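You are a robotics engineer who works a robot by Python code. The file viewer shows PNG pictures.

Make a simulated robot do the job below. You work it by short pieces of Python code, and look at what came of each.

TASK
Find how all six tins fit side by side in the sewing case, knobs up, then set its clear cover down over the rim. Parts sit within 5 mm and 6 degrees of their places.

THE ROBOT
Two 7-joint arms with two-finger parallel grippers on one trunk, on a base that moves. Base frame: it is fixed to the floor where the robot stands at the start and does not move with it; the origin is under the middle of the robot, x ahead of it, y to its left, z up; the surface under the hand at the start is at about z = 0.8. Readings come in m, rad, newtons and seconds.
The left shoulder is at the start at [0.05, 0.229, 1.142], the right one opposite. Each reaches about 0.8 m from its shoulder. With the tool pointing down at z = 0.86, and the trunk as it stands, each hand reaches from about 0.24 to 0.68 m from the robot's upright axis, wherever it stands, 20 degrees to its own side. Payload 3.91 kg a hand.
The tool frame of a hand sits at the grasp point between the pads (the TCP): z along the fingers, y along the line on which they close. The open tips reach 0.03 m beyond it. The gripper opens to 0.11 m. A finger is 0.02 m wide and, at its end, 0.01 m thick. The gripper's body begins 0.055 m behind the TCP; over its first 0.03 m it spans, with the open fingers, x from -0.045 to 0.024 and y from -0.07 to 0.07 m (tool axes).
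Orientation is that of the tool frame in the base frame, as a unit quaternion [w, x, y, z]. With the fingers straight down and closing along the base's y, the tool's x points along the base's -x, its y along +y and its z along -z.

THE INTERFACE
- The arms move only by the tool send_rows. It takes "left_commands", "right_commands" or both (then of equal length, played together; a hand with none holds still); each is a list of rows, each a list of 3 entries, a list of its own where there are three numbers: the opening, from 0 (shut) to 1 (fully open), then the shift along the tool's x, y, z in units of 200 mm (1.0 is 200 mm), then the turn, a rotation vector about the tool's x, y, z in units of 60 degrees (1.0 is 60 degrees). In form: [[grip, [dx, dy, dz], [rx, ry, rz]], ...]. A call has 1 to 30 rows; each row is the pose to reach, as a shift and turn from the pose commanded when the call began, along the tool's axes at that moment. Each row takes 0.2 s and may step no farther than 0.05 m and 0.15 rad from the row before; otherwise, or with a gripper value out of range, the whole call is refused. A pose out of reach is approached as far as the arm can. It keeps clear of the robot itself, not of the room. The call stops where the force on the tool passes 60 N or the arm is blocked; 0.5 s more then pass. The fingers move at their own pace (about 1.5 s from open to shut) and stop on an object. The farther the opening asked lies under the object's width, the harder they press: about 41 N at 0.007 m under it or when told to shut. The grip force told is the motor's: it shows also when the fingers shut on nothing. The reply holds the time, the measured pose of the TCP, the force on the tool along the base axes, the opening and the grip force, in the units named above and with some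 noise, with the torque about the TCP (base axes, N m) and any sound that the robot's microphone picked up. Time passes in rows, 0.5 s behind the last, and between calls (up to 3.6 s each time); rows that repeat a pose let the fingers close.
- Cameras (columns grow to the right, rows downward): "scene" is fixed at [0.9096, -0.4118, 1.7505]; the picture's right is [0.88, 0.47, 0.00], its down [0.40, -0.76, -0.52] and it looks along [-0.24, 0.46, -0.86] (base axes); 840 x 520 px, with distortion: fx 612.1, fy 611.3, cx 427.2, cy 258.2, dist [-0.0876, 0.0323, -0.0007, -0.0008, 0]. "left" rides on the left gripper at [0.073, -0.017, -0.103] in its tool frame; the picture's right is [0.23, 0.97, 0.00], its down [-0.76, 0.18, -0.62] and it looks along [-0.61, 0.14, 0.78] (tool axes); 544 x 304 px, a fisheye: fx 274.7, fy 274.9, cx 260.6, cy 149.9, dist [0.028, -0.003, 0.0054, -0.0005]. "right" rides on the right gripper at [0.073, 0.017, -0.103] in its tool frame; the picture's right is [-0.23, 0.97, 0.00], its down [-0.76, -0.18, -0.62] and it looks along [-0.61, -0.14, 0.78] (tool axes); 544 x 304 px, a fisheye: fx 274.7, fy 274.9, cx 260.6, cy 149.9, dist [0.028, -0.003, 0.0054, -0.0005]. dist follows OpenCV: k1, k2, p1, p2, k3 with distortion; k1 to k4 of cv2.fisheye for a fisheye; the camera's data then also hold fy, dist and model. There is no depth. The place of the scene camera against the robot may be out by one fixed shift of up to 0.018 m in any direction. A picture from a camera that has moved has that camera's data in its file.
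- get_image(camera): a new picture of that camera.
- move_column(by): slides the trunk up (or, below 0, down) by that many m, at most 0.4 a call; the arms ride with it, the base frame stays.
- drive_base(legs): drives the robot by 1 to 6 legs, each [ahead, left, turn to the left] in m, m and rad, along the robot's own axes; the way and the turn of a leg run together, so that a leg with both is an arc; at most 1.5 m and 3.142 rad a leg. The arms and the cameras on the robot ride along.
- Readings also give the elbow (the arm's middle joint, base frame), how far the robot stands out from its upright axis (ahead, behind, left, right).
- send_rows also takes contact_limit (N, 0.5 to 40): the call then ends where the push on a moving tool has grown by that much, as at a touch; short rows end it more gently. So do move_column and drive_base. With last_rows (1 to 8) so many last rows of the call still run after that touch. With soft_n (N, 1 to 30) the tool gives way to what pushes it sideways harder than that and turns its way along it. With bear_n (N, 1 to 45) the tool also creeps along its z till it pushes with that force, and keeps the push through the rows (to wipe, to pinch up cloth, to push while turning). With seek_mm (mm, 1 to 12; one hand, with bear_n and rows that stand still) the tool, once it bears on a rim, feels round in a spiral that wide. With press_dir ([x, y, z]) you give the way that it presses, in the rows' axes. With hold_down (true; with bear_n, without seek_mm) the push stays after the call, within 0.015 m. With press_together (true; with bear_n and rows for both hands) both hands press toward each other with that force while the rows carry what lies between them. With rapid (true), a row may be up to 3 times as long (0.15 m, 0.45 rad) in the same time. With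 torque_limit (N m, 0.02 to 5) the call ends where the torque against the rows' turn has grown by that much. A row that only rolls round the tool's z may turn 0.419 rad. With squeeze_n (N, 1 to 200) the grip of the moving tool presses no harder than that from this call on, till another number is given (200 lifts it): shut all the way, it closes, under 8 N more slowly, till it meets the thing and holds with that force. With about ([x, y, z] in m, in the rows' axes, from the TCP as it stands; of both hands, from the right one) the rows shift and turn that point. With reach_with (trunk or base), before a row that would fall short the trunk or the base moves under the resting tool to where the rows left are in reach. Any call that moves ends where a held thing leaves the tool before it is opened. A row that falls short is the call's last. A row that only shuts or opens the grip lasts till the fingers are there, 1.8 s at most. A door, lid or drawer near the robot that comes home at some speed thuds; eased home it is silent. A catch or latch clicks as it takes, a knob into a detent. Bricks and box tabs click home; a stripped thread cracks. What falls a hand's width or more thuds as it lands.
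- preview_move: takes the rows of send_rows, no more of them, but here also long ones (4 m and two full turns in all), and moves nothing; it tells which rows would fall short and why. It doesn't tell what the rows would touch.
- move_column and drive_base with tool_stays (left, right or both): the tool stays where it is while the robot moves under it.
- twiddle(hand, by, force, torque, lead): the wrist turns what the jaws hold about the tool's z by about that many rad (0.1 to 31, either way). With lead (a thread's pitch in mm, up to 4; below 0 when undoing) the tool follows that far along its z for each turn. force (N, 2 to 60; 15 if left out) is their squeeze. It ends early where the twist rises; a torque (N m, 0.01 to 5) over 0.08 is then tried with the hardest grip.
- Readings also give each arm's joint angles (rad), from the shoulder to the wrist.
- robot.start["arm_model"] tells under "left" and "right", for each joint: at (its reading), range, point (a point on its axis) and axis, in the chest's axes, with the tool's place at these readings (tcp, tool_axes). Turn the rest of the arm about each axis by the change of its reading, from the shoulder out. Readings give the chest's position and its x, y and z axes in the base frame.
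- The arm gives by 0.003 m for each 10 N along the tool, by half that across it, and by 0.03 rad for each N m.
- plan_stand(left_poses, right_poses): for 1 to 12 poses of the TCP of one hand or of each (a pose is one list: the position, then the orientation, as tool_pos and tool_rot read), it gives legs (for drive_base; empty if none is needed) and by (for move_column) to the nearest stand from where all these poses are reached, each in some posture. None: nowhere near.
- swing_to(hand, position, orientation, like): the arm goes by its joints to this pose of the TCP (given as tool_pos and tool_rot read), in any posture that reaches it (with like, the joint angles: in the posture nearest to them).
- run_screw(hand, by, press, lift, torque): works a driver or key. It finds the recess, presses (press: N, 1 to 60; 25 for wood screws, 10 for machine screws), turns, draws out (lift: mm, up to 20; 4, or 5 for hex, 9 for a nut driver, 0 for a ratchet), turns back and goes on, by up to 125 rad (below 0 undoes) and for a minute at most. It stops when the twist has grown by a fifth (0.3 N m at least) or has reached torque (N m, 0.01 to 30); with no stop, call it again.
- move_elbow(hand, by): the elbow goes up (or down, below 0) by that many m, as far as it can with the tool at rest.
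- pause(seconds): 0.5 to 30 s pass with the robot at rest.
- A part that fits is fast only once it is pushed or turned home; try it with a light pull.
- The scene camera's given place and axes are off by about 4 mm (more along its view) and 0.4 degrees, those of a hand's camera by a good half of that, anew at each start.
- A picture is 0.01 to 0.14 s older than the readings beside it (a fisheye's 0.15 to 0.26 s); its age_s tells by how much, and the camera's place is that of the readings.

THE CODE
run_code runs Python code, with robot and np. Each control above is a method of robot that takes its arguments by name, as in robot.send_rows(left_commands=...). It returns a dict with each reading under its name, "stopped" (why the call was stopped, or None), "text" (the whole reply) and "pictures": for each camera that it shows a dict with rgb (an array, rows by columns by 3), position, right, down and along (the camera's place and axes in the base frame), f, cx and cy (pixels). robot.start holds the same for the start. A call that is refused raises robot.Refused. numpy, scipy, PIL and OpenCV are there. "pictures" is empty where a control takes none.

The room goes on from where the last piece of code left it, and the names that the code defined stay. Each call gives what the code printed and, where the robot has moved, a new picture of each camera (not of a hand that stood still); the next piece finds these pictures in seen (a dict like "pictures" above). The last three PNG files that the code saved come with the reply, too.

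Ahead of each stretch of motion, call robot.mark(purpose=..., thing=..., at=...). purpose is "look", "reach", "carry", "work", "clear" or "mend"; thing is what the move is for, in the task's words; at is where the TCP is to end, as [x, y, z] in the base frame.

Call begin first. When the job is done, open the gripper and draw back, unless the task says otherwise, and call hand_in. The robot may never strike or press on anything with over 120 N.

Request:
begin()

```text
The code runs in /workdir/runs/start0.
time: 0.0
left_tool_pos: [0.3867, 0.1558, 1.0633]
left_tool_rot: [0.001, 0.0, 1.0, 0.0]
left_ft_force: [-0.4, -1.3, -0.6]
left_torque: [0.0, -0.01, 0.04]
left_grip_width: 0.1099
left_grasp_force: 0.0
left_joint angles: [1.726, 0.761, -1.375, 2.004, -1.337, 1.796, -1.861]
left_elbow: [0.2859, 0.4272, 1.1831]
right_tool_pos: [0.42, -0.1902, 1.1478]
right_tool_rot: [0.0, 0.001, 1.0, 0.0]
right_ft_force: [-0.4, 0.4, -0.2]
right_torque: [0.01, -0.03, 0.0]
right_grip_width: 0.1103
right_grasp_force: 0.0
right_joint angles: [1.827, 0.742, -1.267, 1.758, -1.274, 1.993, -2.03]
right_elbow: [0.2795, -0.4246, 1.2072]
trunk travel left (down, up): [-0.362, 0.141]
robot x, y, heading: [-0.001, 0.0011, 0.0]
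stands out: [0.466, 0.295, 0.492, 0.493]
chest position: [-0.0008, -0.0006, 1.1424]
chest axes: [[1.0, 0.0, 0.0], [0.0, 1.0, 0.0], [0.0, 0.0, 1.0]]
at 0 s; pictures: scene, right, left
```

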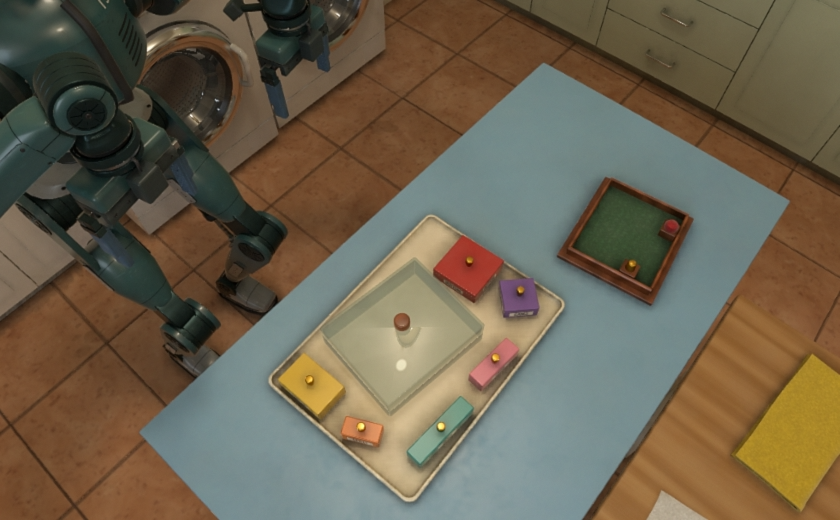

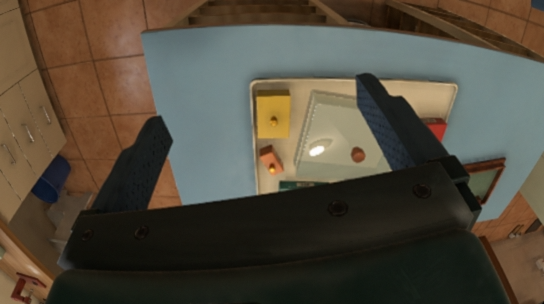

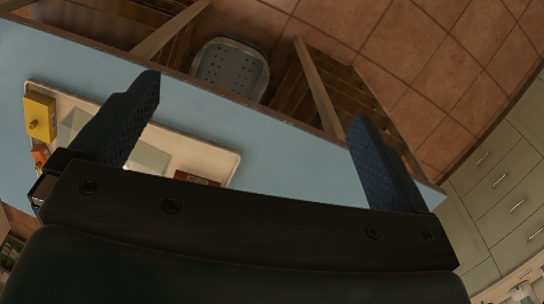

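```python
import cv2, json
from PIL import Image
S=robot.start
print(S.keys())
for k,v in S['pictures'].items():
    print(k,{kk:(vv if kk!='rgb' else vv.shape) for kk,vv in v.items()})
print(S['arm_model'])
im=S['pictures']['scene']['rgb']
def crop(im,x0,y0,x1,y1,s,name):
    c=cv2.resize(im[y0:y1,x0:x1],None,fx=s,fy=s,interpolation=cv2.INTER_CUBIC)
    Image.fromarray(c).save(name)
crop(im,540,160,710,320,6,'case.png')
crop(im,255,200,580,510,3.6,'tray.png')
```

```text
dict_keys(['stopped', 'text', 'time', 'left_tool_pos', 'left_tool_rot', 'left_ft_force', 'left_torque', 'left_grip_width', 'left_grasp_force', 'left_joint angles', 'left_elbow', 'right_tool_pos', 'right_tool_rot', 'right_ft_force', 'right_torque', 'right_grip_width', 'right_grasp_force', 'right_joint angles', 'right_elbow', 'trunk travel left (down, up)', 'robot x, y, heading', 'stands out', 'chest position', 'chest axes', 'pictures', 'arm_model'])
scene {'position': array([ 0.9096, -0.4118,  1.7505]), 'right': array([0.884 , 0.4674, 0.    ]), 'down': array([ 0.3998, -0.7561, -0.5181]), 'along': array([-0.2422,  0.458 , -0.8553]), 'f': 612.1, 'cx': 427.2, 'cy': 258.2, 'fy': 611.3, 'dist': array([-0.0876,  0.0323, -0.0007, -0.0008,  0.    ]), 'model': 'radial', 'age_s': 0.023, 'rgb': (520, 840, 3)}
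right {'position': array([ 0.3463, -0.173 ,  1.2504]), 'right': array([0.2276, 0.9737, 0.    ]), 'down': array([ 0.7621, -0.1781,  0.6224]), 'along': array([ 0.6061, -0.1417, -0.7826]), 'f': 274.7, 'cx': 260.6, 'cy': 149.9, 'fy': 274.9, 'dist': array([ 0.028 , -0.003 ,  0.0054, -0.0005]), 'model': 'fisheye', 'age_s': 0.19, 'rgb': (304, 544, 3)}
left {'position': array([0.313 , 0.1384, 1.167 ]), 'right': array([-0.2283,  0.9736,  0.0012]), 'down': array([0.7609, 0.1776, 0.6241]), 'along': array([ 0.6074,  0.1434, -0.7814]), 'f': 274.7, 'cx': 260.6, 'cy': 149.9, 'fy': 274.9, 'dist': array([ 0.028 , -0.003 ,  0.0054, -0.0005]), 'model': 'fisheye', 'age_s': 0.205, 'rgb': (304, 544, 3)}
{'left': {'at': [1.72561, 0.76044, -1.37497, 2.00294, -1.33745, 1.79507, -1.86035], 'range': [[-1.15192, 2.96706], [-0.40143, 2.56563], [-2.56563, 2.56563], [0.03491, 2.51327], [-2.86234, 2.86234], [-2.00713, 2.00713], [-3.00197, 3.00197]], 'point': [[0.05, 0.1646, 0.0], [0.05, 0.229, 0.0], [0.1166, 0.2931, 0.0104], [0.2847, 0.4285, 0.0406], [0.3299, 0.3454, 0.0664], [0.3869, 0.1548, 0.1118], [0.3869, 0.1548, 0.0568]], 'axis': [[0.0, -1.0, 0.0], [-0.1543, 0.0, 0.988], [-0.7159, -0.6892, -0.1118], [0.2838, -0.1409, -0.9485], [-0.2796, 0.934, -0.2224], [0.958, 0.2868, 0.0002], [-0.0002, -0.0001, 1.0]], 'slides': [False, False, False, False, False, False, False], 'tcp': [0.3869, 0.1548, -0.0782], 'tool_axes': [[-1.0, -0.0014, -0.0002], [-0.0014, 1.0, 0.0001], [0.0002, 0.0001, -1.0]]}, 'right': {'at': [1.82649, 0.74142, -1.26693, 1.75737, -1.27339, 1.99299, -2.03052], 'range': [[-1.15192, 2.96706], [-0.40143, 2.56563], [-2.56563, 2.56563], [0.03491, 2.51327], [-2.86234, 2.86234], [-2.00713, 2.00713], [-3.00197, 3.00197]], 'point': [[0.05, -0.1646, 0.0], [0.05, -0.229, 0.0], [0.1164, -0.2918, 0.0173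], [0.2821, -0.4243, 0.0669], [0.3372, -0.3566, 0.1116], [0.42, -0.1899, 0.1952], [0.42, -0.1899, 0.1402]], 'axis': [[0.0, -1.0, 0.0], [0.2529, 0.0, -0.9675], [0.7135, -0.6754, 0.1865], [-0.4369, -0.2207, 0.872], [0.406, 0.8167, 0.4101], [-0.8955, 0.4451, 0.0], [0.0001, 0.0003, -1.0]], 'slides': [False, False, False, False, False, False, False], 'tcp': [0.42, -0.1899, 0.0052], 'tool_axes': [[-1.0, 0.0015, -0.0001], [0.0015, 1.0, 0.0003], [0.0001, 0.0003, -1.0]]}}
at 0 s; pictures: case.png, tray.png
```

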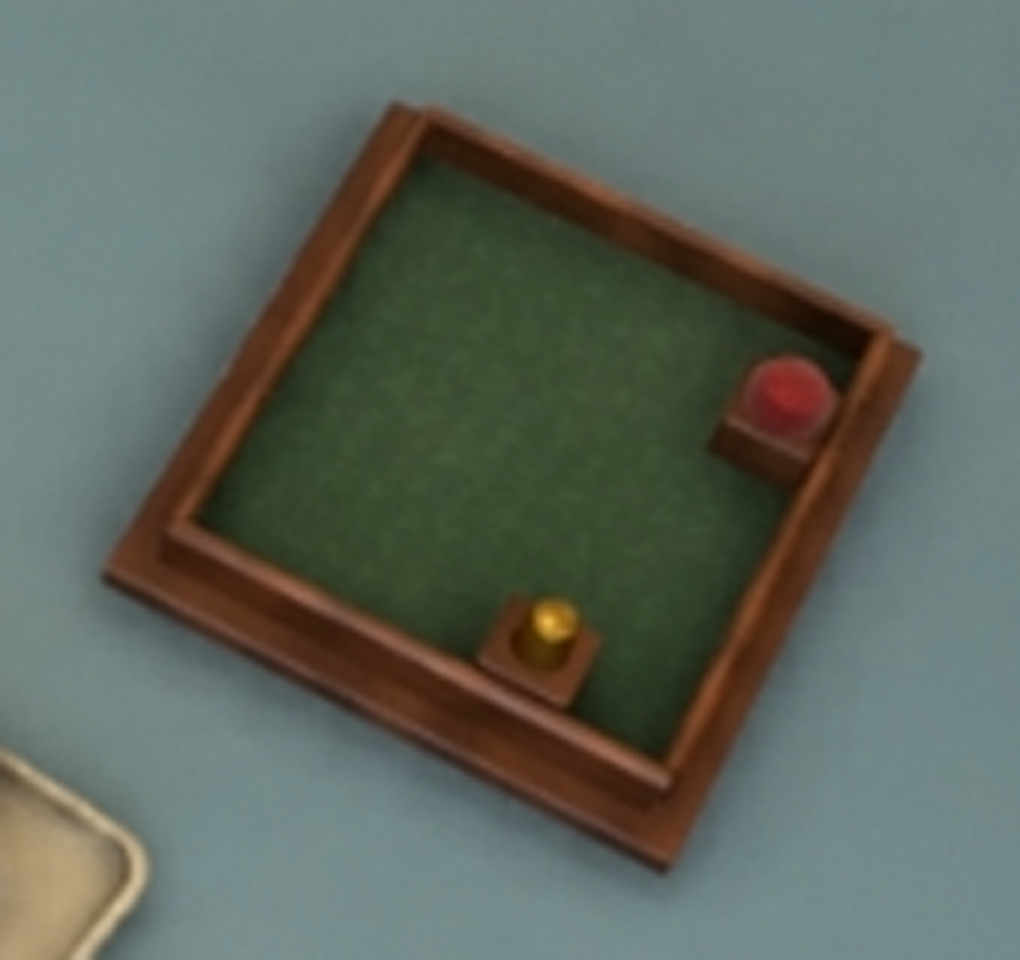

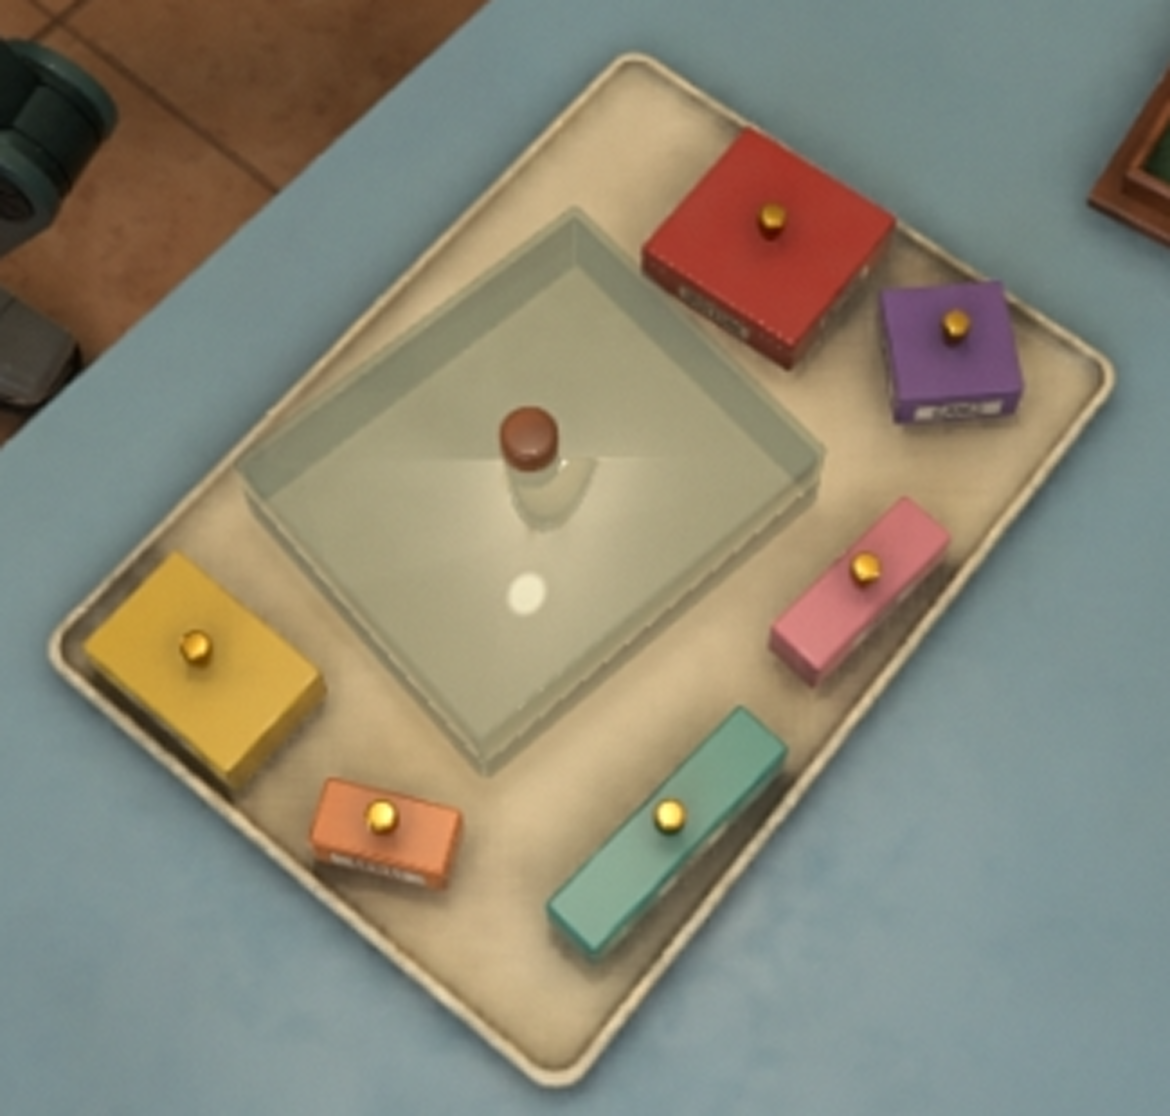

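```python
from scipy.spatial.transform import Rotation as Rot
from scipy.optimize import least_squares
def getpic(cam,n=1):
    ps=[]
    for i in range(n):
        r=robot.get_image(camera=cam)
        ps.append(r['pictures'][cam])
    p=dict(ps[-1]); p['rgb']=np.mean([q['rgb'].astype(float) for q in ps],0).round().astype(np.uint8)
    for k in ['position','right','down','along']:
        p[k]=np.mean([q[k] for q in ps],0)
    return p
def Kof(p): return np.array([[p['f'],0,p['cx']],[0,p['fy'],p['cy']],[0,0,1.]])
def Rof(p):
    R=np.array([p['right'],p['down'],p['along']],float)
    u,s,vt=np.linalg.svd(R); return u@vt
def proj(p,P):
    P=np.atleast_2d(np.array(P,float)); Q=(P-p['position'])@Rof(p).T
    d=p['dist']
    if p['model']=='fisheye':
        r=np.hypot(Q[:,0],Q[:,1]); th=np.arctan2(r,Q[:,2])
        td=th*(1+d[0]*th**2+d[1]*th**4+d[2]*th**6+d[3]*th**8)
        x=Q[:,0]/np.maximum(r,1e-12)*td; y=Q[:,1]/np.maximum(r,1e-12)*td
    else:
        a=Q[:,0]/Q[:,2]; b=Q[:,1]/Q[:,2]; r2=a*a+b*b
        k=1+d[0]*r2+d[1]*r2**2+d[4]*r2**3
        x=a*k+2*d[2]*a*b+d[3]*(r2+2*a*a); y=b*k+d[2]*(r2+2*b*b)+2*d[3]*a*b
    return np.stack([p['f']*x+p['cx'],p['fy']*y+p['cy']],1)
def rays(p,uv):
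    uv=np.array(uv,float).reshape(-1,1,2)
    if p['model']=='fisheye': n=cv2.fisheye.undistortPoints(uv,Kof(p),np.array(p['dist'],float))
    else: n=cv2.undistortPoints(uv,Kof(p),np.array(p['dist'],float))
    n=n.reshape(-1,2); d=np.c_[n,np.ones(len(n))]@Rof(p)
    return d/np.linalg.norm(d,axis=1)[:,None]
def onz(p,uv,z):
    d=rays(p,uv); t=(z-p['position'][2])/d[:,2]
    return p['position']+d*t[:,None]
def tri(obs):
    A=np.zeros((3,3));b=np.zeros(3)
    for p,uv in obs:
        d=rays(p,uv)[0]; M=np.eye(3)-np.outer(d,d); A+=M; b+=M@p['position']
    X=np.linalg.solve(A,b)
    return X,[np.round(proj(p,X)[0]-uv,2) for p,uv in obs]
def ortho(p,z,x0,x1,y0,y1,res=0.0005,name=None,grid=0.02):
    # picture: up = +x, left = +y
    xs=np.arange(x1,x0,-res); ys=np.arange(y1,y0,-res)
    X,Y=np.meshgrid(xs,ys,indexing='ij')
    uv=proj(p,np.c_[X.ravel(),Y.ravel(),np.full(X.size,z)]).astype(np.float32)
    o=cv2.remap(p['rgb'],uv[:,0].reshape(X.shape),uv[:,1].reshape(X.shape),cv2.INTER_CUBIC)
    if name:
        o2=o.copy()
        if grid:
            for x in np.arange(np.ceil(x0/grid)*grid,x1,grid):
                r=int(round((x1-x)/res)); cv2.line(o2,(0,r),(8,r),(255,255,255),1); cv2.putText(o2,'%.2f'%x,(10,r+4),0,0.4,(255,255,255))
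                for y in np.arange(np.ceil(y0/grid)*grid,y1,grid):
                    c=int(round((y1-y)/res)); cv2.circle(o2,(c,r),1,(255,255,255),-1)
            for y in np.arange(np.ceil(y0/grid)*grid,y1,grid):
                c=int(round((y1-y)/res)); cv2.line(o2,(c,0),(c,8),(255,255,255),1); cv2.putText(o2,'%.2f'%y,(c-14,20),0,0.33,(255,255,255))
        Image.fromarray(o2).save(name)
    return o
np.set_printoptions(precision=4,suppress=True,linewidth=150)
P0=getpic('scene',10); R0=getpic('right',10); L0=getpic('left',10)
crop(R0['rgb'],235,65,520,215,4.5,'r0.png')
crop(L0['rgb'],10,65,260,200,5,'l0.png')
ortho(P0,0.825,0.3,0.85,-0.35,0.45,0.0006,'o.png',0.05)
```

```text
at 0 s; pictures: r0.png, l0.png, o.png
```

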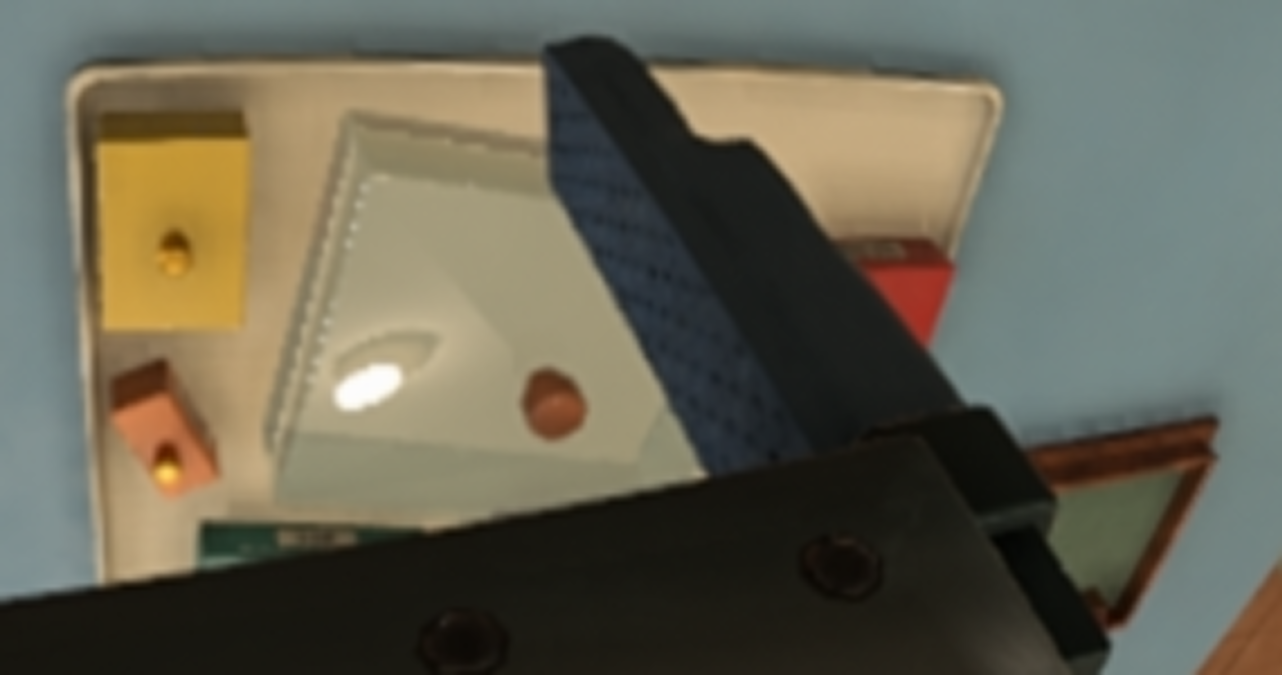

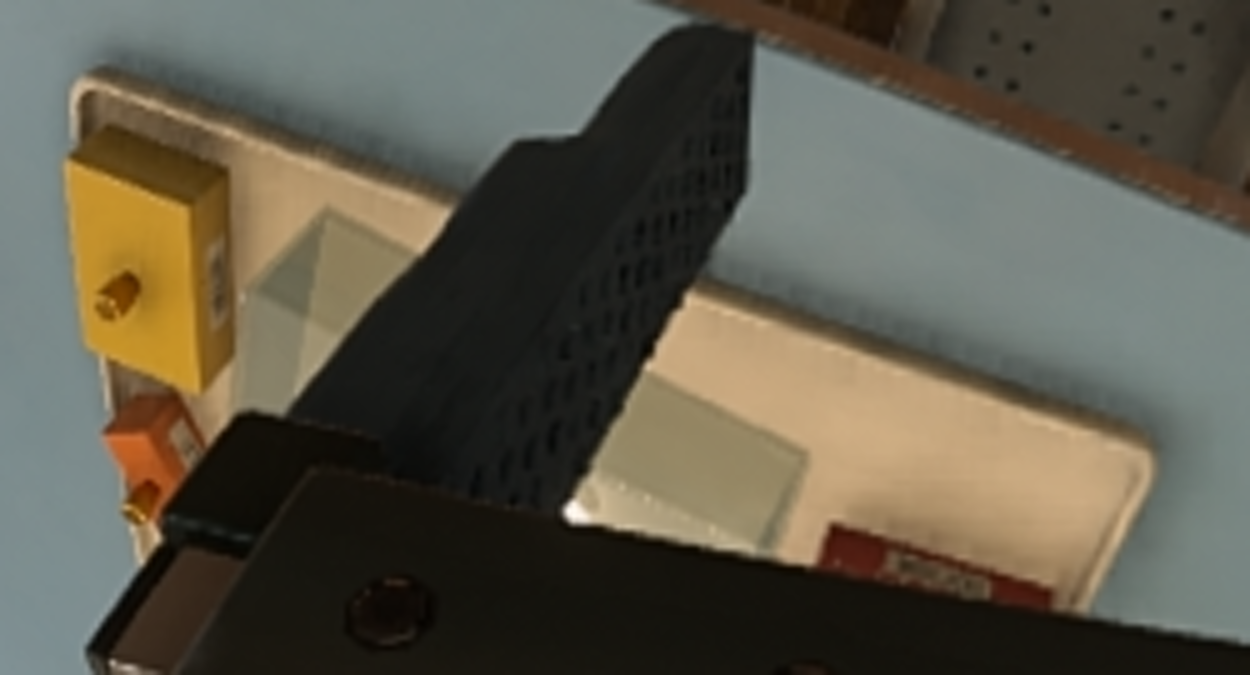

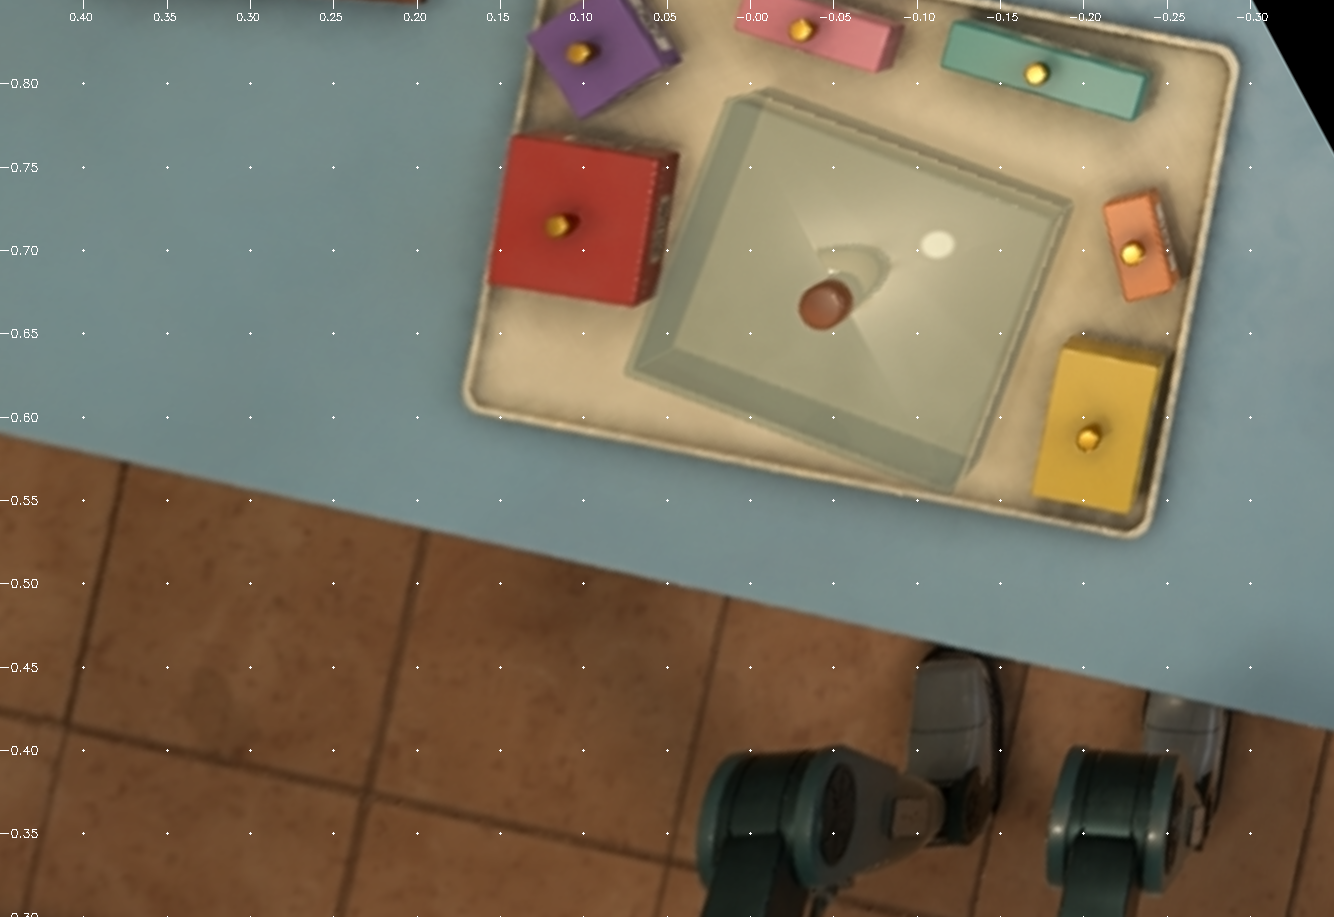

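```python
def unc(x0,y0,s,pts): return (np.array(pts,float)+0.5)/s-0.5+[x0,y0]
sc=lambda *p: unc(255,200,3.6,p)
rr=lambda *p: unc(235,65,4.5,p)
ll=lambda *p: unc(10,65,5,p)
pts={'yknob':(sc(195,646),rr(173,260),ll(112,303)),
'oknob':(sc(382,816),rr(167,474),ll(136,510)),
'y1':(sc(84,651),rr(96,141),ll(66,158)),
'y2':(sc(175,552),rr(250,138),ll(190,205)),
'y3':(sc(322,671),rr(241,327),ll(201,392)),
'y4':(sc(229,777),rr(105,329),ll(86,345)),
'r1':(sc(747,128),rr(952,264),None),
'ck':(sc(528,432),rr(556,410),None),
'tray1':(sc(55,650),rr(77,72),ll(82,77)),
'tray2':(sc(632,58),rr(994,88),ll(1148,445)),
'case1':(unc(540,160,6,(102,573)),None,None),
'case2':(unc(540,160,6,(396,100)),rr(1218,420),None),
}
for k,(a,b,c) in pts.items():
    o=[(p,u) for p,u in zip((P0,R0,L0),(a,b,c)) if u is not None]
    if len(o)>1: print(k,*tri(o))
    if b is not None and c is not None: print('   hands',*tri([(R0,b),(L0,c)]))
ortho(P0,0.80,0.1,1.2,-0.55,0.75,0.001,'o.png',0.1)
ortho(P0,0.825,0.8,1.08,0.14,0.44,0.0003,'o2.png',0.02)
```

```text
yknob [ 0.5984 -0.208   0.8498] [array([1.91, 0.8 ]), array([ 1.05, -2.08]), array([-2.15,  0.45])]
   hands [ 0.6059 -0.2117  0.8412] [array([-0.34, -0.78]), array([0.06, 0.83])]
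oknob [ 0.7063 -0.2334  0.8496] [array([1.5 , 0.48]), array([ 0.6 , -1.93]), array([-1.55,  0.84])]
   hands [ 0.7146 -0.237   0.8425] [array([-0.45, -1.03]), array([0.06, 1.11])]
y1 [ 0.551  -0.2284  0.8334] [array([2.23, 0.27]), array([ 0.3 , -1.53]), array([-1.82, -0.01])]
   hands [ 0.5559 -0.2306  0.8272] [array([-0.2 , -0.46]), array([0.04, 0.49])]
y2 [ 0.5612 -0.1711  0.8349] [array([2.17, 0.39]), array([ 0.54, -1.92]), array([-2.05,  0.23])]
   hands [ 0.5668 -0.1729  0.8279] [array([-0.3 , -0.71]), array([0.05, 0.78])]
y3 [ 0.6469 -0.1888  0.8348] [array([1. , 0.8]), array([ 0.9 , -1.77]), array([-1.42,  0.78])]
   hands [ 0.6535 -0.1918  0.8278] [array([-0.38, -0.87]), array([0.06, 0.95])]
y4 [ 0.6366 -0.2458  0.8333] [array([1.65, 0.06]), array([ 0.07, -1.43]), array([-1.25,  0.42])]
   hands [ 0.6414 -0.2478  0.8285] [array([-0.32, -0.72]), array([0.05, 0.77])]
r1 [0.6849 0.144  0.8388] [array([-0.56,  1.83]), array([1.57, 0.13])]
ck [ 0.6817 -0.0694  0.8866] [array([-0.74,  1.2 ]), array([1.19, 0.15])]
tray1 [ 0.5306 -0.231   0.8132] [array([1.54, 0.45]), array([ 0.43, -1.43]), array([-1.43,  0.22])]
   hands [ 0.5344 -0.2333  0.8074] [array([-0.23, -0.53]), array([0.05, 0.57])]
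tray2 [0.6074 0.1705 0.813 ] [array([-0.3 ,  2.12]), array([ 1.58, -1.38]), array([-0.3 ,  1.54])]
   hands [0.6128 0.1716 0.8051] [array([-0.38, -0.82]), array([0.07, 1.07])]
case2 [0.8679 0.4126 0.8162] [array([-0.35,  2.32]), array([1.48, 0.15])]
at 0 s; pictures: o.png, o2.png
```

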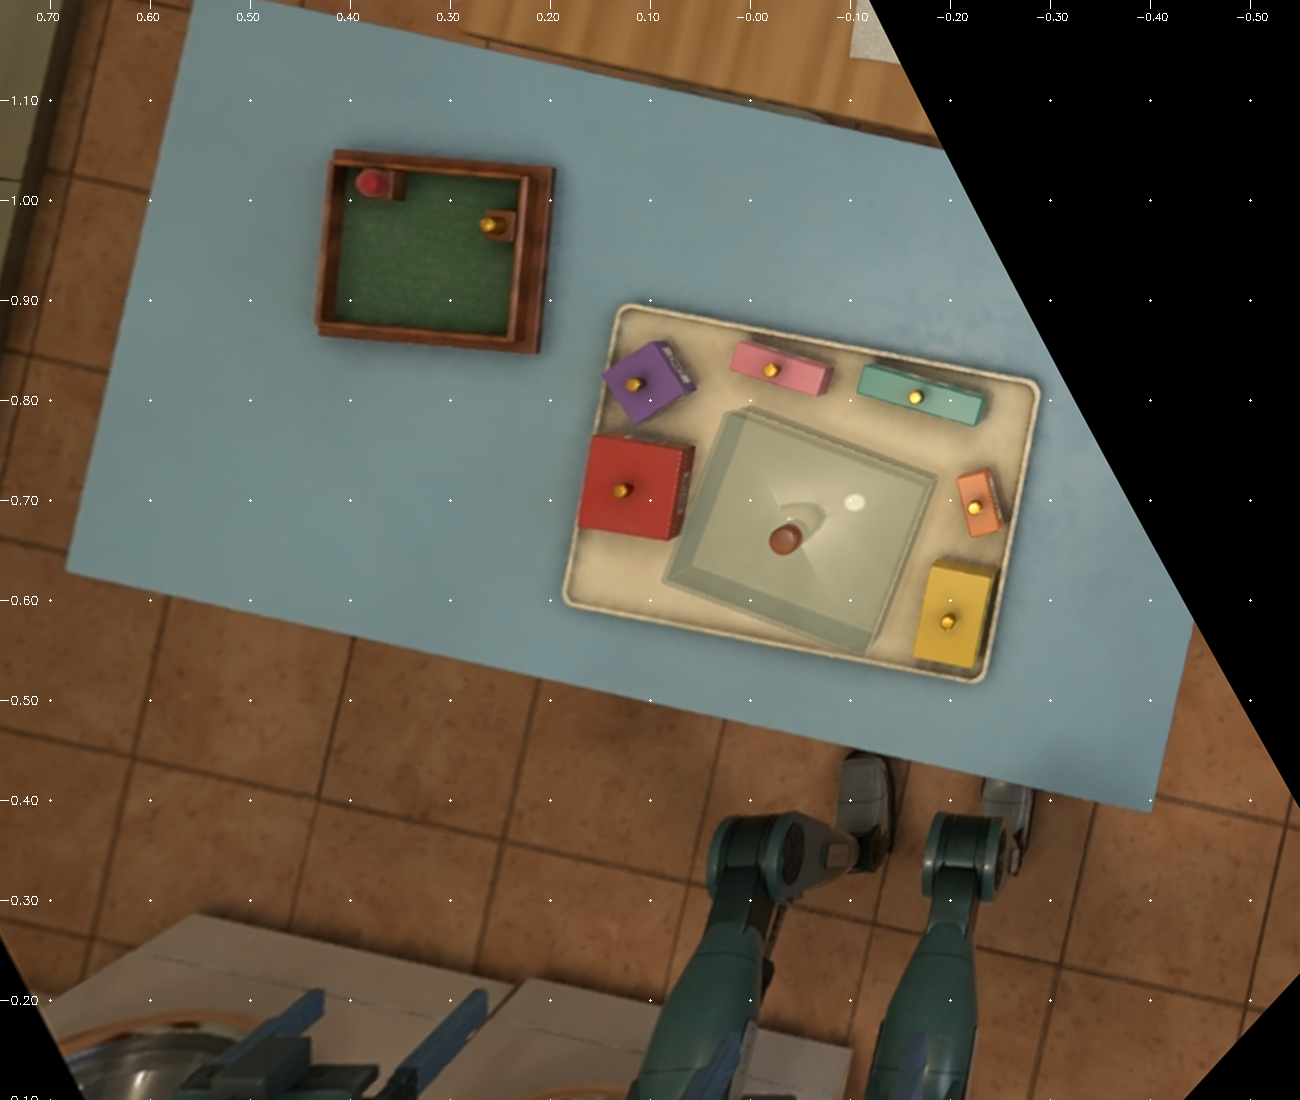

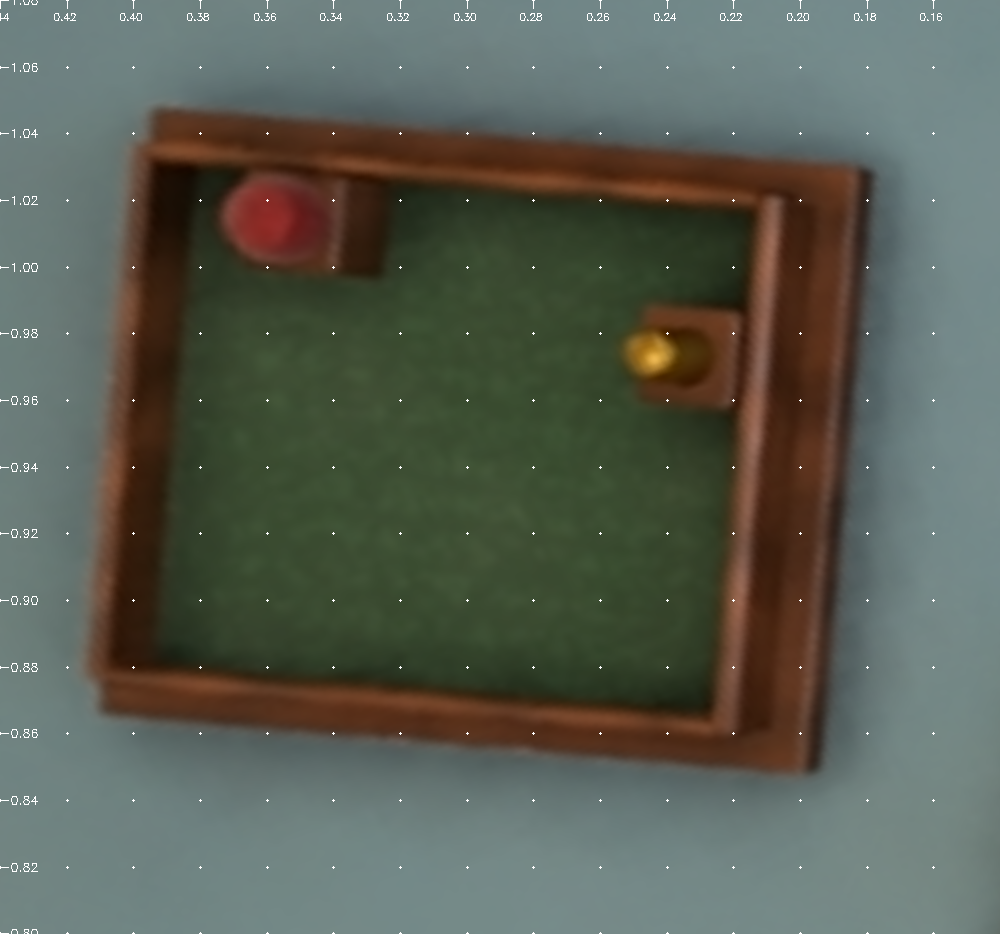

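```python
pieces={'red':(3,3),'yellow':(2,3),'purple':(2,2),'teal':(1,4),'pink':(1,3),'orange':(1,2)}
def solve(block):
    g=[[None]*6 for _ in range(5)]
    for r,c in block: g[r][c]='X'
    sols=[]
    def rec(left,pl):
        e=[(r,c) for r in range(5) for c in range(6) if g[r][c] is None]
        if not e: sols.append((dict(pl),[' '.join(x[:2].ljust(2) for x in row) for row in g])); return
        r,c=e[0]
        for k in left:
            for h,w in {pieces[k],pieces[k][::-1]}:
                cs=[(r+i,c+j) for i in range(h) for j in range(w)]
                if all(a<5 and b<6 and g[a][b] is None for a,b in cs):
                    for a,b in cs: g[a][b]=k
                    pl[k]=(r,c,h,w); rec([x for x in left if x!=k],pl); del pl[k]
                    for a,b in cs: g[a][b]=None
    rec(list(pieces),{}); return sols
for s,t in solve([(0,1),(1,5)]): print(s); print('\n'.join(t))
crop(L0['rgb'],0,0,544,304,2.4,'l0.png')
crop(R0['rgb'],0,0,544,304,2.4,'r0.png')
ortho(L0,0.0,0.2,1.4,-0.9,1.0,0.0015,'o.png',0.1)
print(onz(P0,[(277,305),(218,285),(218,362)],0.02))
```

```text
{'pink': (0, 0, 3, 1), 'teal': (0, 2, 1, 4), 'purple': (1, 1, 2, 2), 'orange': (1, 3, 1, 2), 'red': (2, 3, 3, 3), 'yellow': (3, 0, 2, 3)}
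pi X  te te te te
pi pu pu or or X 
pi pu pu re re re
ye ye ye re re re
ye ye ye re re re
[[ 0.0794  0.1381  0.02  ]
 [-0.1336  0.1068  0.02  ]
 [ 0.0316 -0.107   0.02  ]]
at 0 s; pictures: l0.png, r0.png, o.png
```

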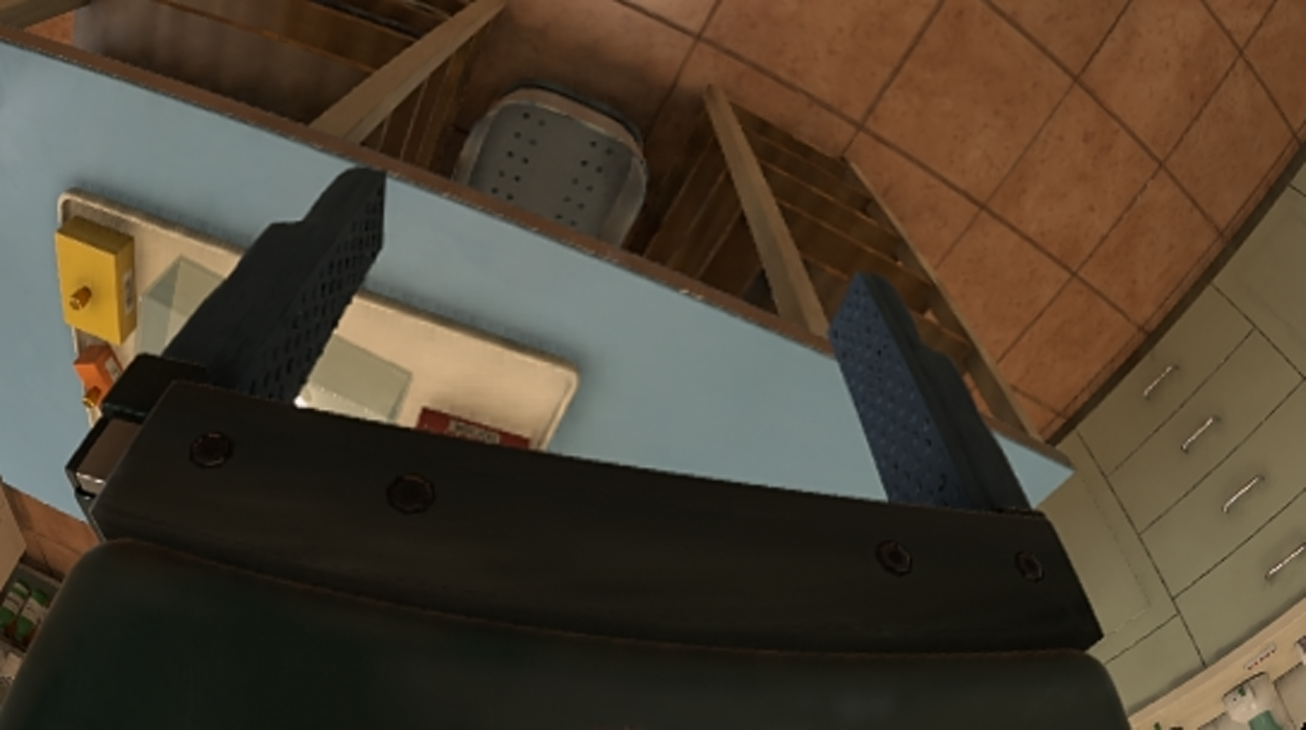

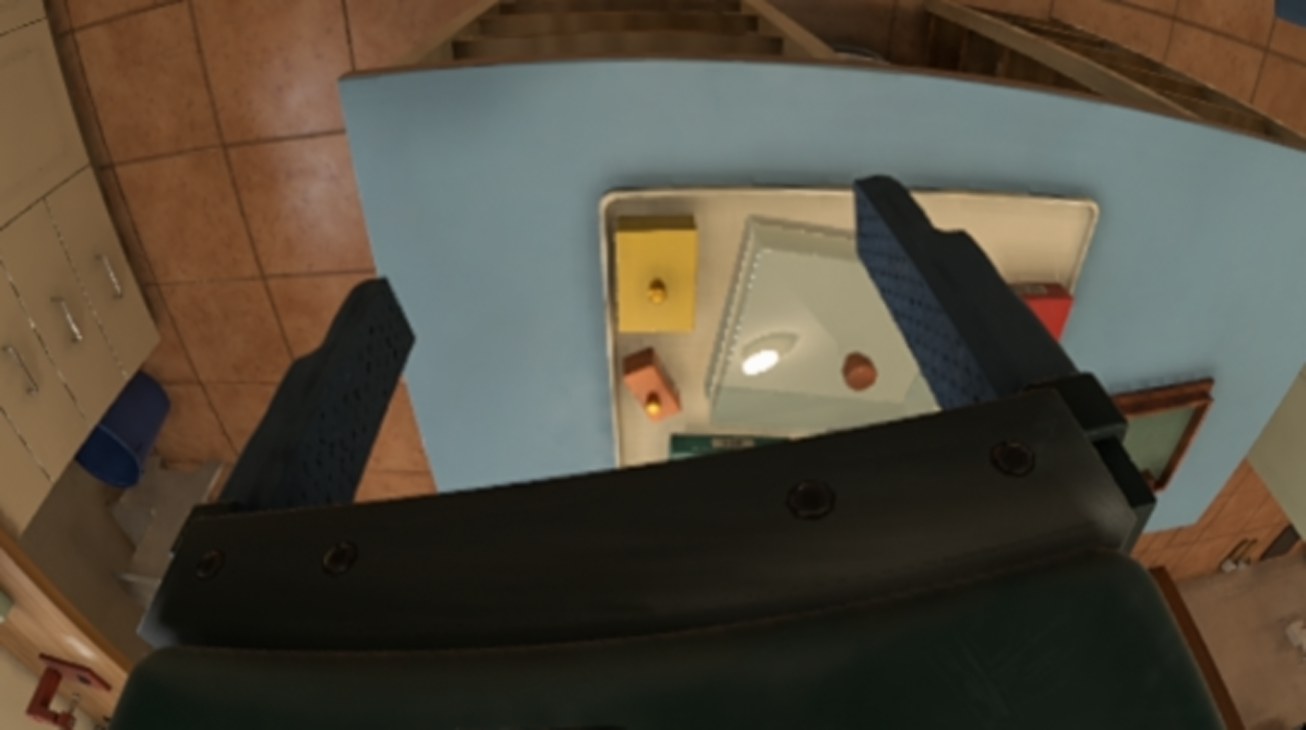

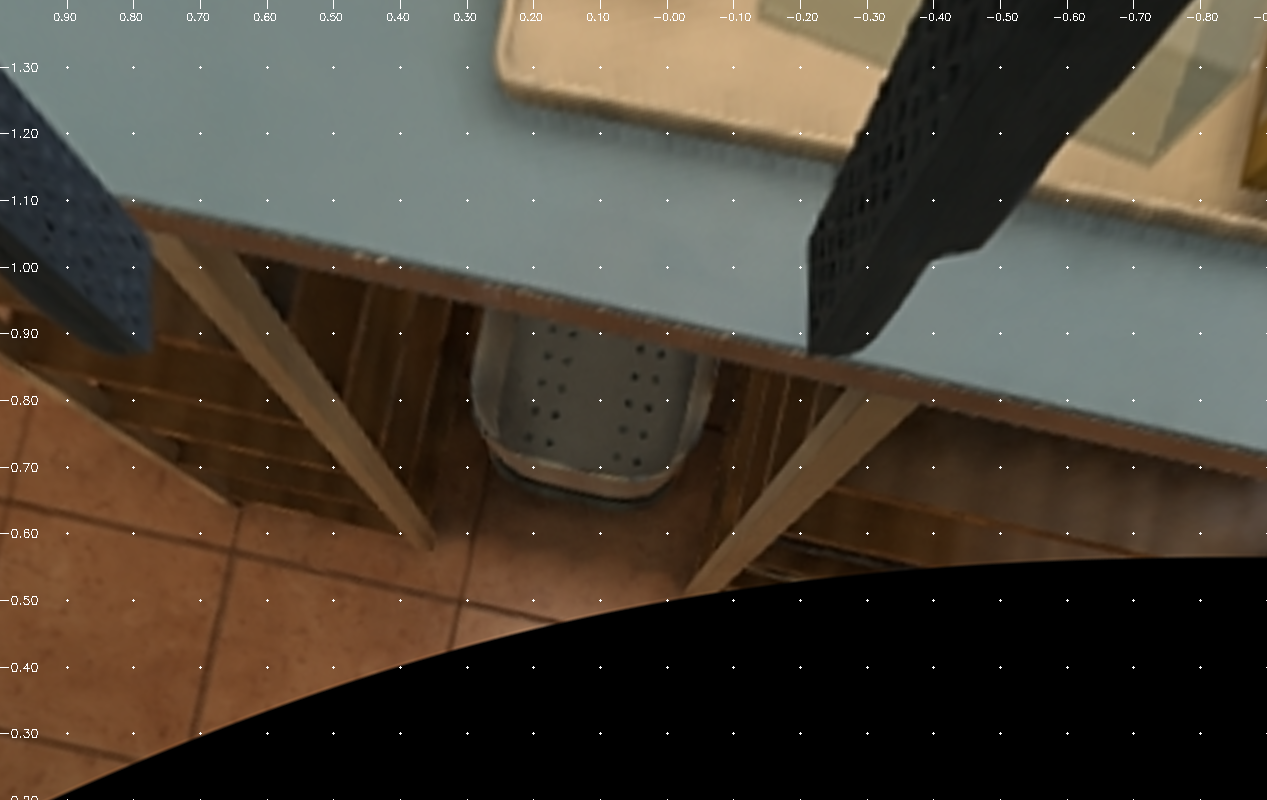

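```python
def ony(p,uv,y):
    d=rays(p,uv); t=(y-p['position'][1])/d[:,1]
    return p['position']+d*t[:,None]
print('knee L',ony(P0,[(266,237),(287,237)],0.08),'knee R',ony(P0,[(185,335),(200,345)],-0.18))
crop(P0['rgb'],0,0,350,400,2.6,'rob.png')
def Rdown(yaw): return Rot.from_euler('z',yaw,degrees=True).as_matrix()@np.diag([-1.,1,-1])
def quat(R):
    q=Rot.from_matrix(R).as_quat(); return [float(q[3]),float(q[0]),float(q[1]),float(q[2])]
def q2R(q): return Rot.from_quat([q[1],q[2],q[3],q[0]]).as_matrix()
def pose(x,y,z,yaw): return [x,y,z]+quat(Rdown(yaw))
ps=[pose(.605,-.21,.86,-90),pose(.71,-.237,.86,-70),pose(.81,-.18,.86,-20),pose(.835,-.04,.86,20),pose(1.01,.27,.86,-5),pose(.99,.38,.86,-50),pose(.95,.3,.96,-5),pose(1.01,.27,.93,-5)]
print(robot.plan_stand(left_poses=ps))
print(robot.plan_stand(left_poses=ps[4:]))
print(robot.plan_stand(right_poses=ps))
print(robot.plan_stand(left_poses=[pose(1.3,.27,.86,-5)]))
for i in range(3):
    r=robot.get_image(camera='left'); print(r['pictures']['left']['position'],r['text'][:300])
```

```text
knee L [[0.241  0.08   0.6085]
 [0.31   0.08   0.6577]] knee R [[ 0.1826 -0.18    0.5234]
 [ 0.2187 -0.18    0.5077]]
{'stopped': None, 'text': 'legs: [[0.225, 0.15, 0.0], [0.0, 0.0, -1.047]]\nby: 0.0', 'legs': [[0.225, 0.15, 0.0], [0.0, 0.0, -1.047]], 'by': 0.0, 'pictures': {}}
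{'stopped': None, 'text': 'legs: [[0.225, 0.225, 0.0], [0.0, 0.0, -1.047]]\nby: 0.0', 'legs': [[0.225, 0.225, 0.0], [0.0, 0.0, -1.047]], 'by': 0.0, 'pictures': {}}
{'stopped': None, 'text': 'legs: [[0.225, 0.15, 0.0], [0.0, 0.0, 1.571]]\nby: -0.1', 'legs': [[0.225, 0.15, 0.0], [0.0, 0.0, 1.571]], 'by': -0.1, 'pictures': {}}
{'stopped': None, 'text': 'legs: [[1.05, 0.9, 0.0], [0.0, 0.0, -1.571]]\nby: -0.1', 'legs': [[1.05, 0.9, 0.0], [0.0, 0.0, -1.571]], 'by': -0.1, 'pictures': {}}
[0.313  0.1384 1.167 ] taken
[0.313  0.1384 1.167 ] taken
[0.313  0.1384 1.167 ] taken
at 0 s; pictures: scene, rob.png
```

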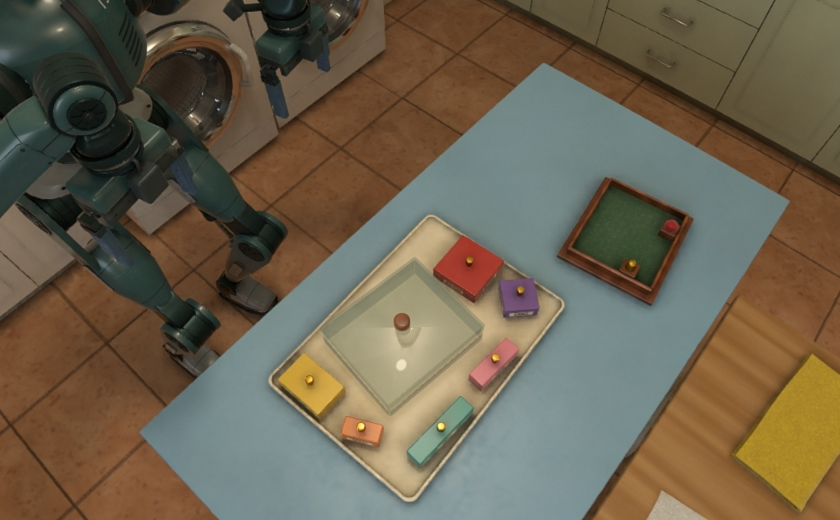

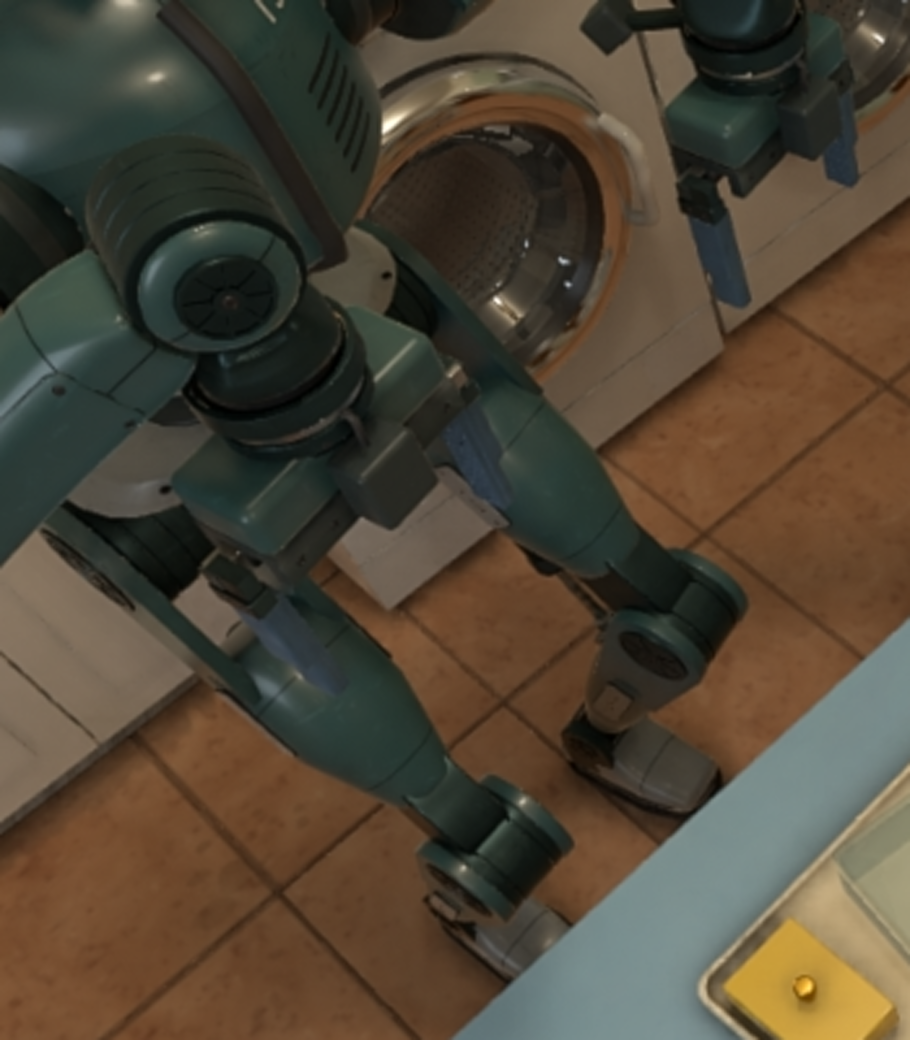

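```python
th=-1.047; V=np.array([[np.sin(th)/th,-(1-np.cos(th))/th],[(1-np.cos(th))/th,np.sin(th)/th]])
v=np.linalg.solve(V,[0.245,0.18]); print(v)
robot.mark(purpose='reach',thing='yellow tin',at=[0.573,-0.077,1.063])
last=robot.drive_base(legs=[[float(v[0]),float(v[1]),th]])
print(last['text'])
```

```text
[0.128  0.2915]
time: 3.0
left_tool_pos: [0.5738, -0.0769, 1.0645]
left_tool_rot: [0.0, 0.499, 0.866, 0.0]
left_ft_force: [0.7, -1.0, 0.6]
left_torque: [0.03, 0.0, 0.0]
left_grip_width: 0.1099
left_grasp_force: 0.1
left_joint angles: [1.726, 0.761, -1.375, 2.002, -1.337, 1.796, -1.861]
left_elbow: [0.7598, 0.1473, 1.1824]
right_tool_pos: [0.2926, -0.2781, 1.1476]
right_tool_rot: [0.0, 0.5, 0.866, 0.0]
right_ft_force: [-0.3, 0.3, 0.2]
right_torque: [0.01, 0.02, 0.02]
right_grip_width: 0.1103
right_grasp_force: 0.0
right_joint angles: [1.826, 0.742, -1.267, 1.758, -1.274, 1.993, -2.03]
right_elbow: [0.0206, -0.2782, 1.2117]
trunk travel left (down, up): [-0.362, 0.141]
robot x, y, heading: [0.2482, 0.1795, -1.043]
stands out: [0.466, 0.295, 0.492, 0.493]
chest position: [0.2456, 0.1816, 1.1419]
chest axes: [[0.5011, -0.8654, -0.0003], [0.8654, 0.5011, -0.0001], [0.0002, -0.0002, 1.0]]
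at 3 s; pictures: scene, right, left
```

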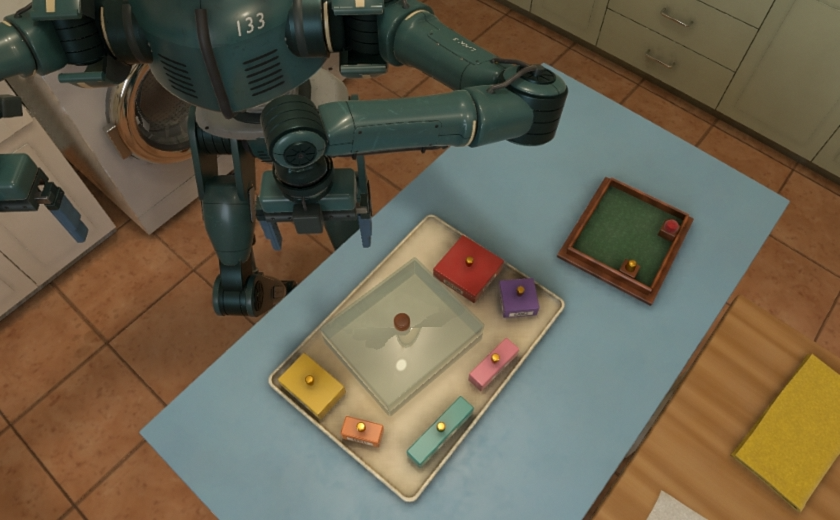

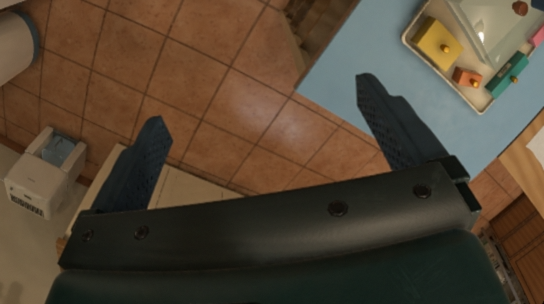

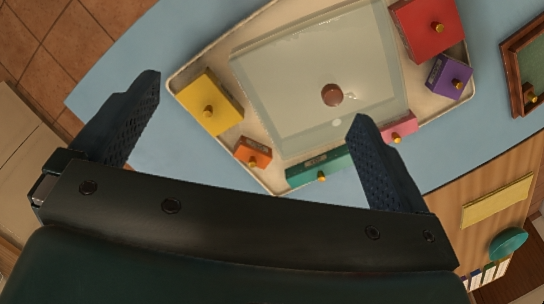

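```python
P1=getpic('scene',10); R1=getpic('right',10); L1=getpic('left',10)
print(L1['position'],seen['left']['position'])
crop(L1['rgb'],155,0,365,200,5,'a.png')
crop(L1['rgb'],344,0,544,170,5,'b.png')
crop(R1['rgb'],390,0,544,125,6,'c.png')
```

```text
[ 0.5222 -0.0218  1.1664] [ 0.5222 -0.0218  1.1664]
at 3 s; pictures: a.png, b.png, c.png
```

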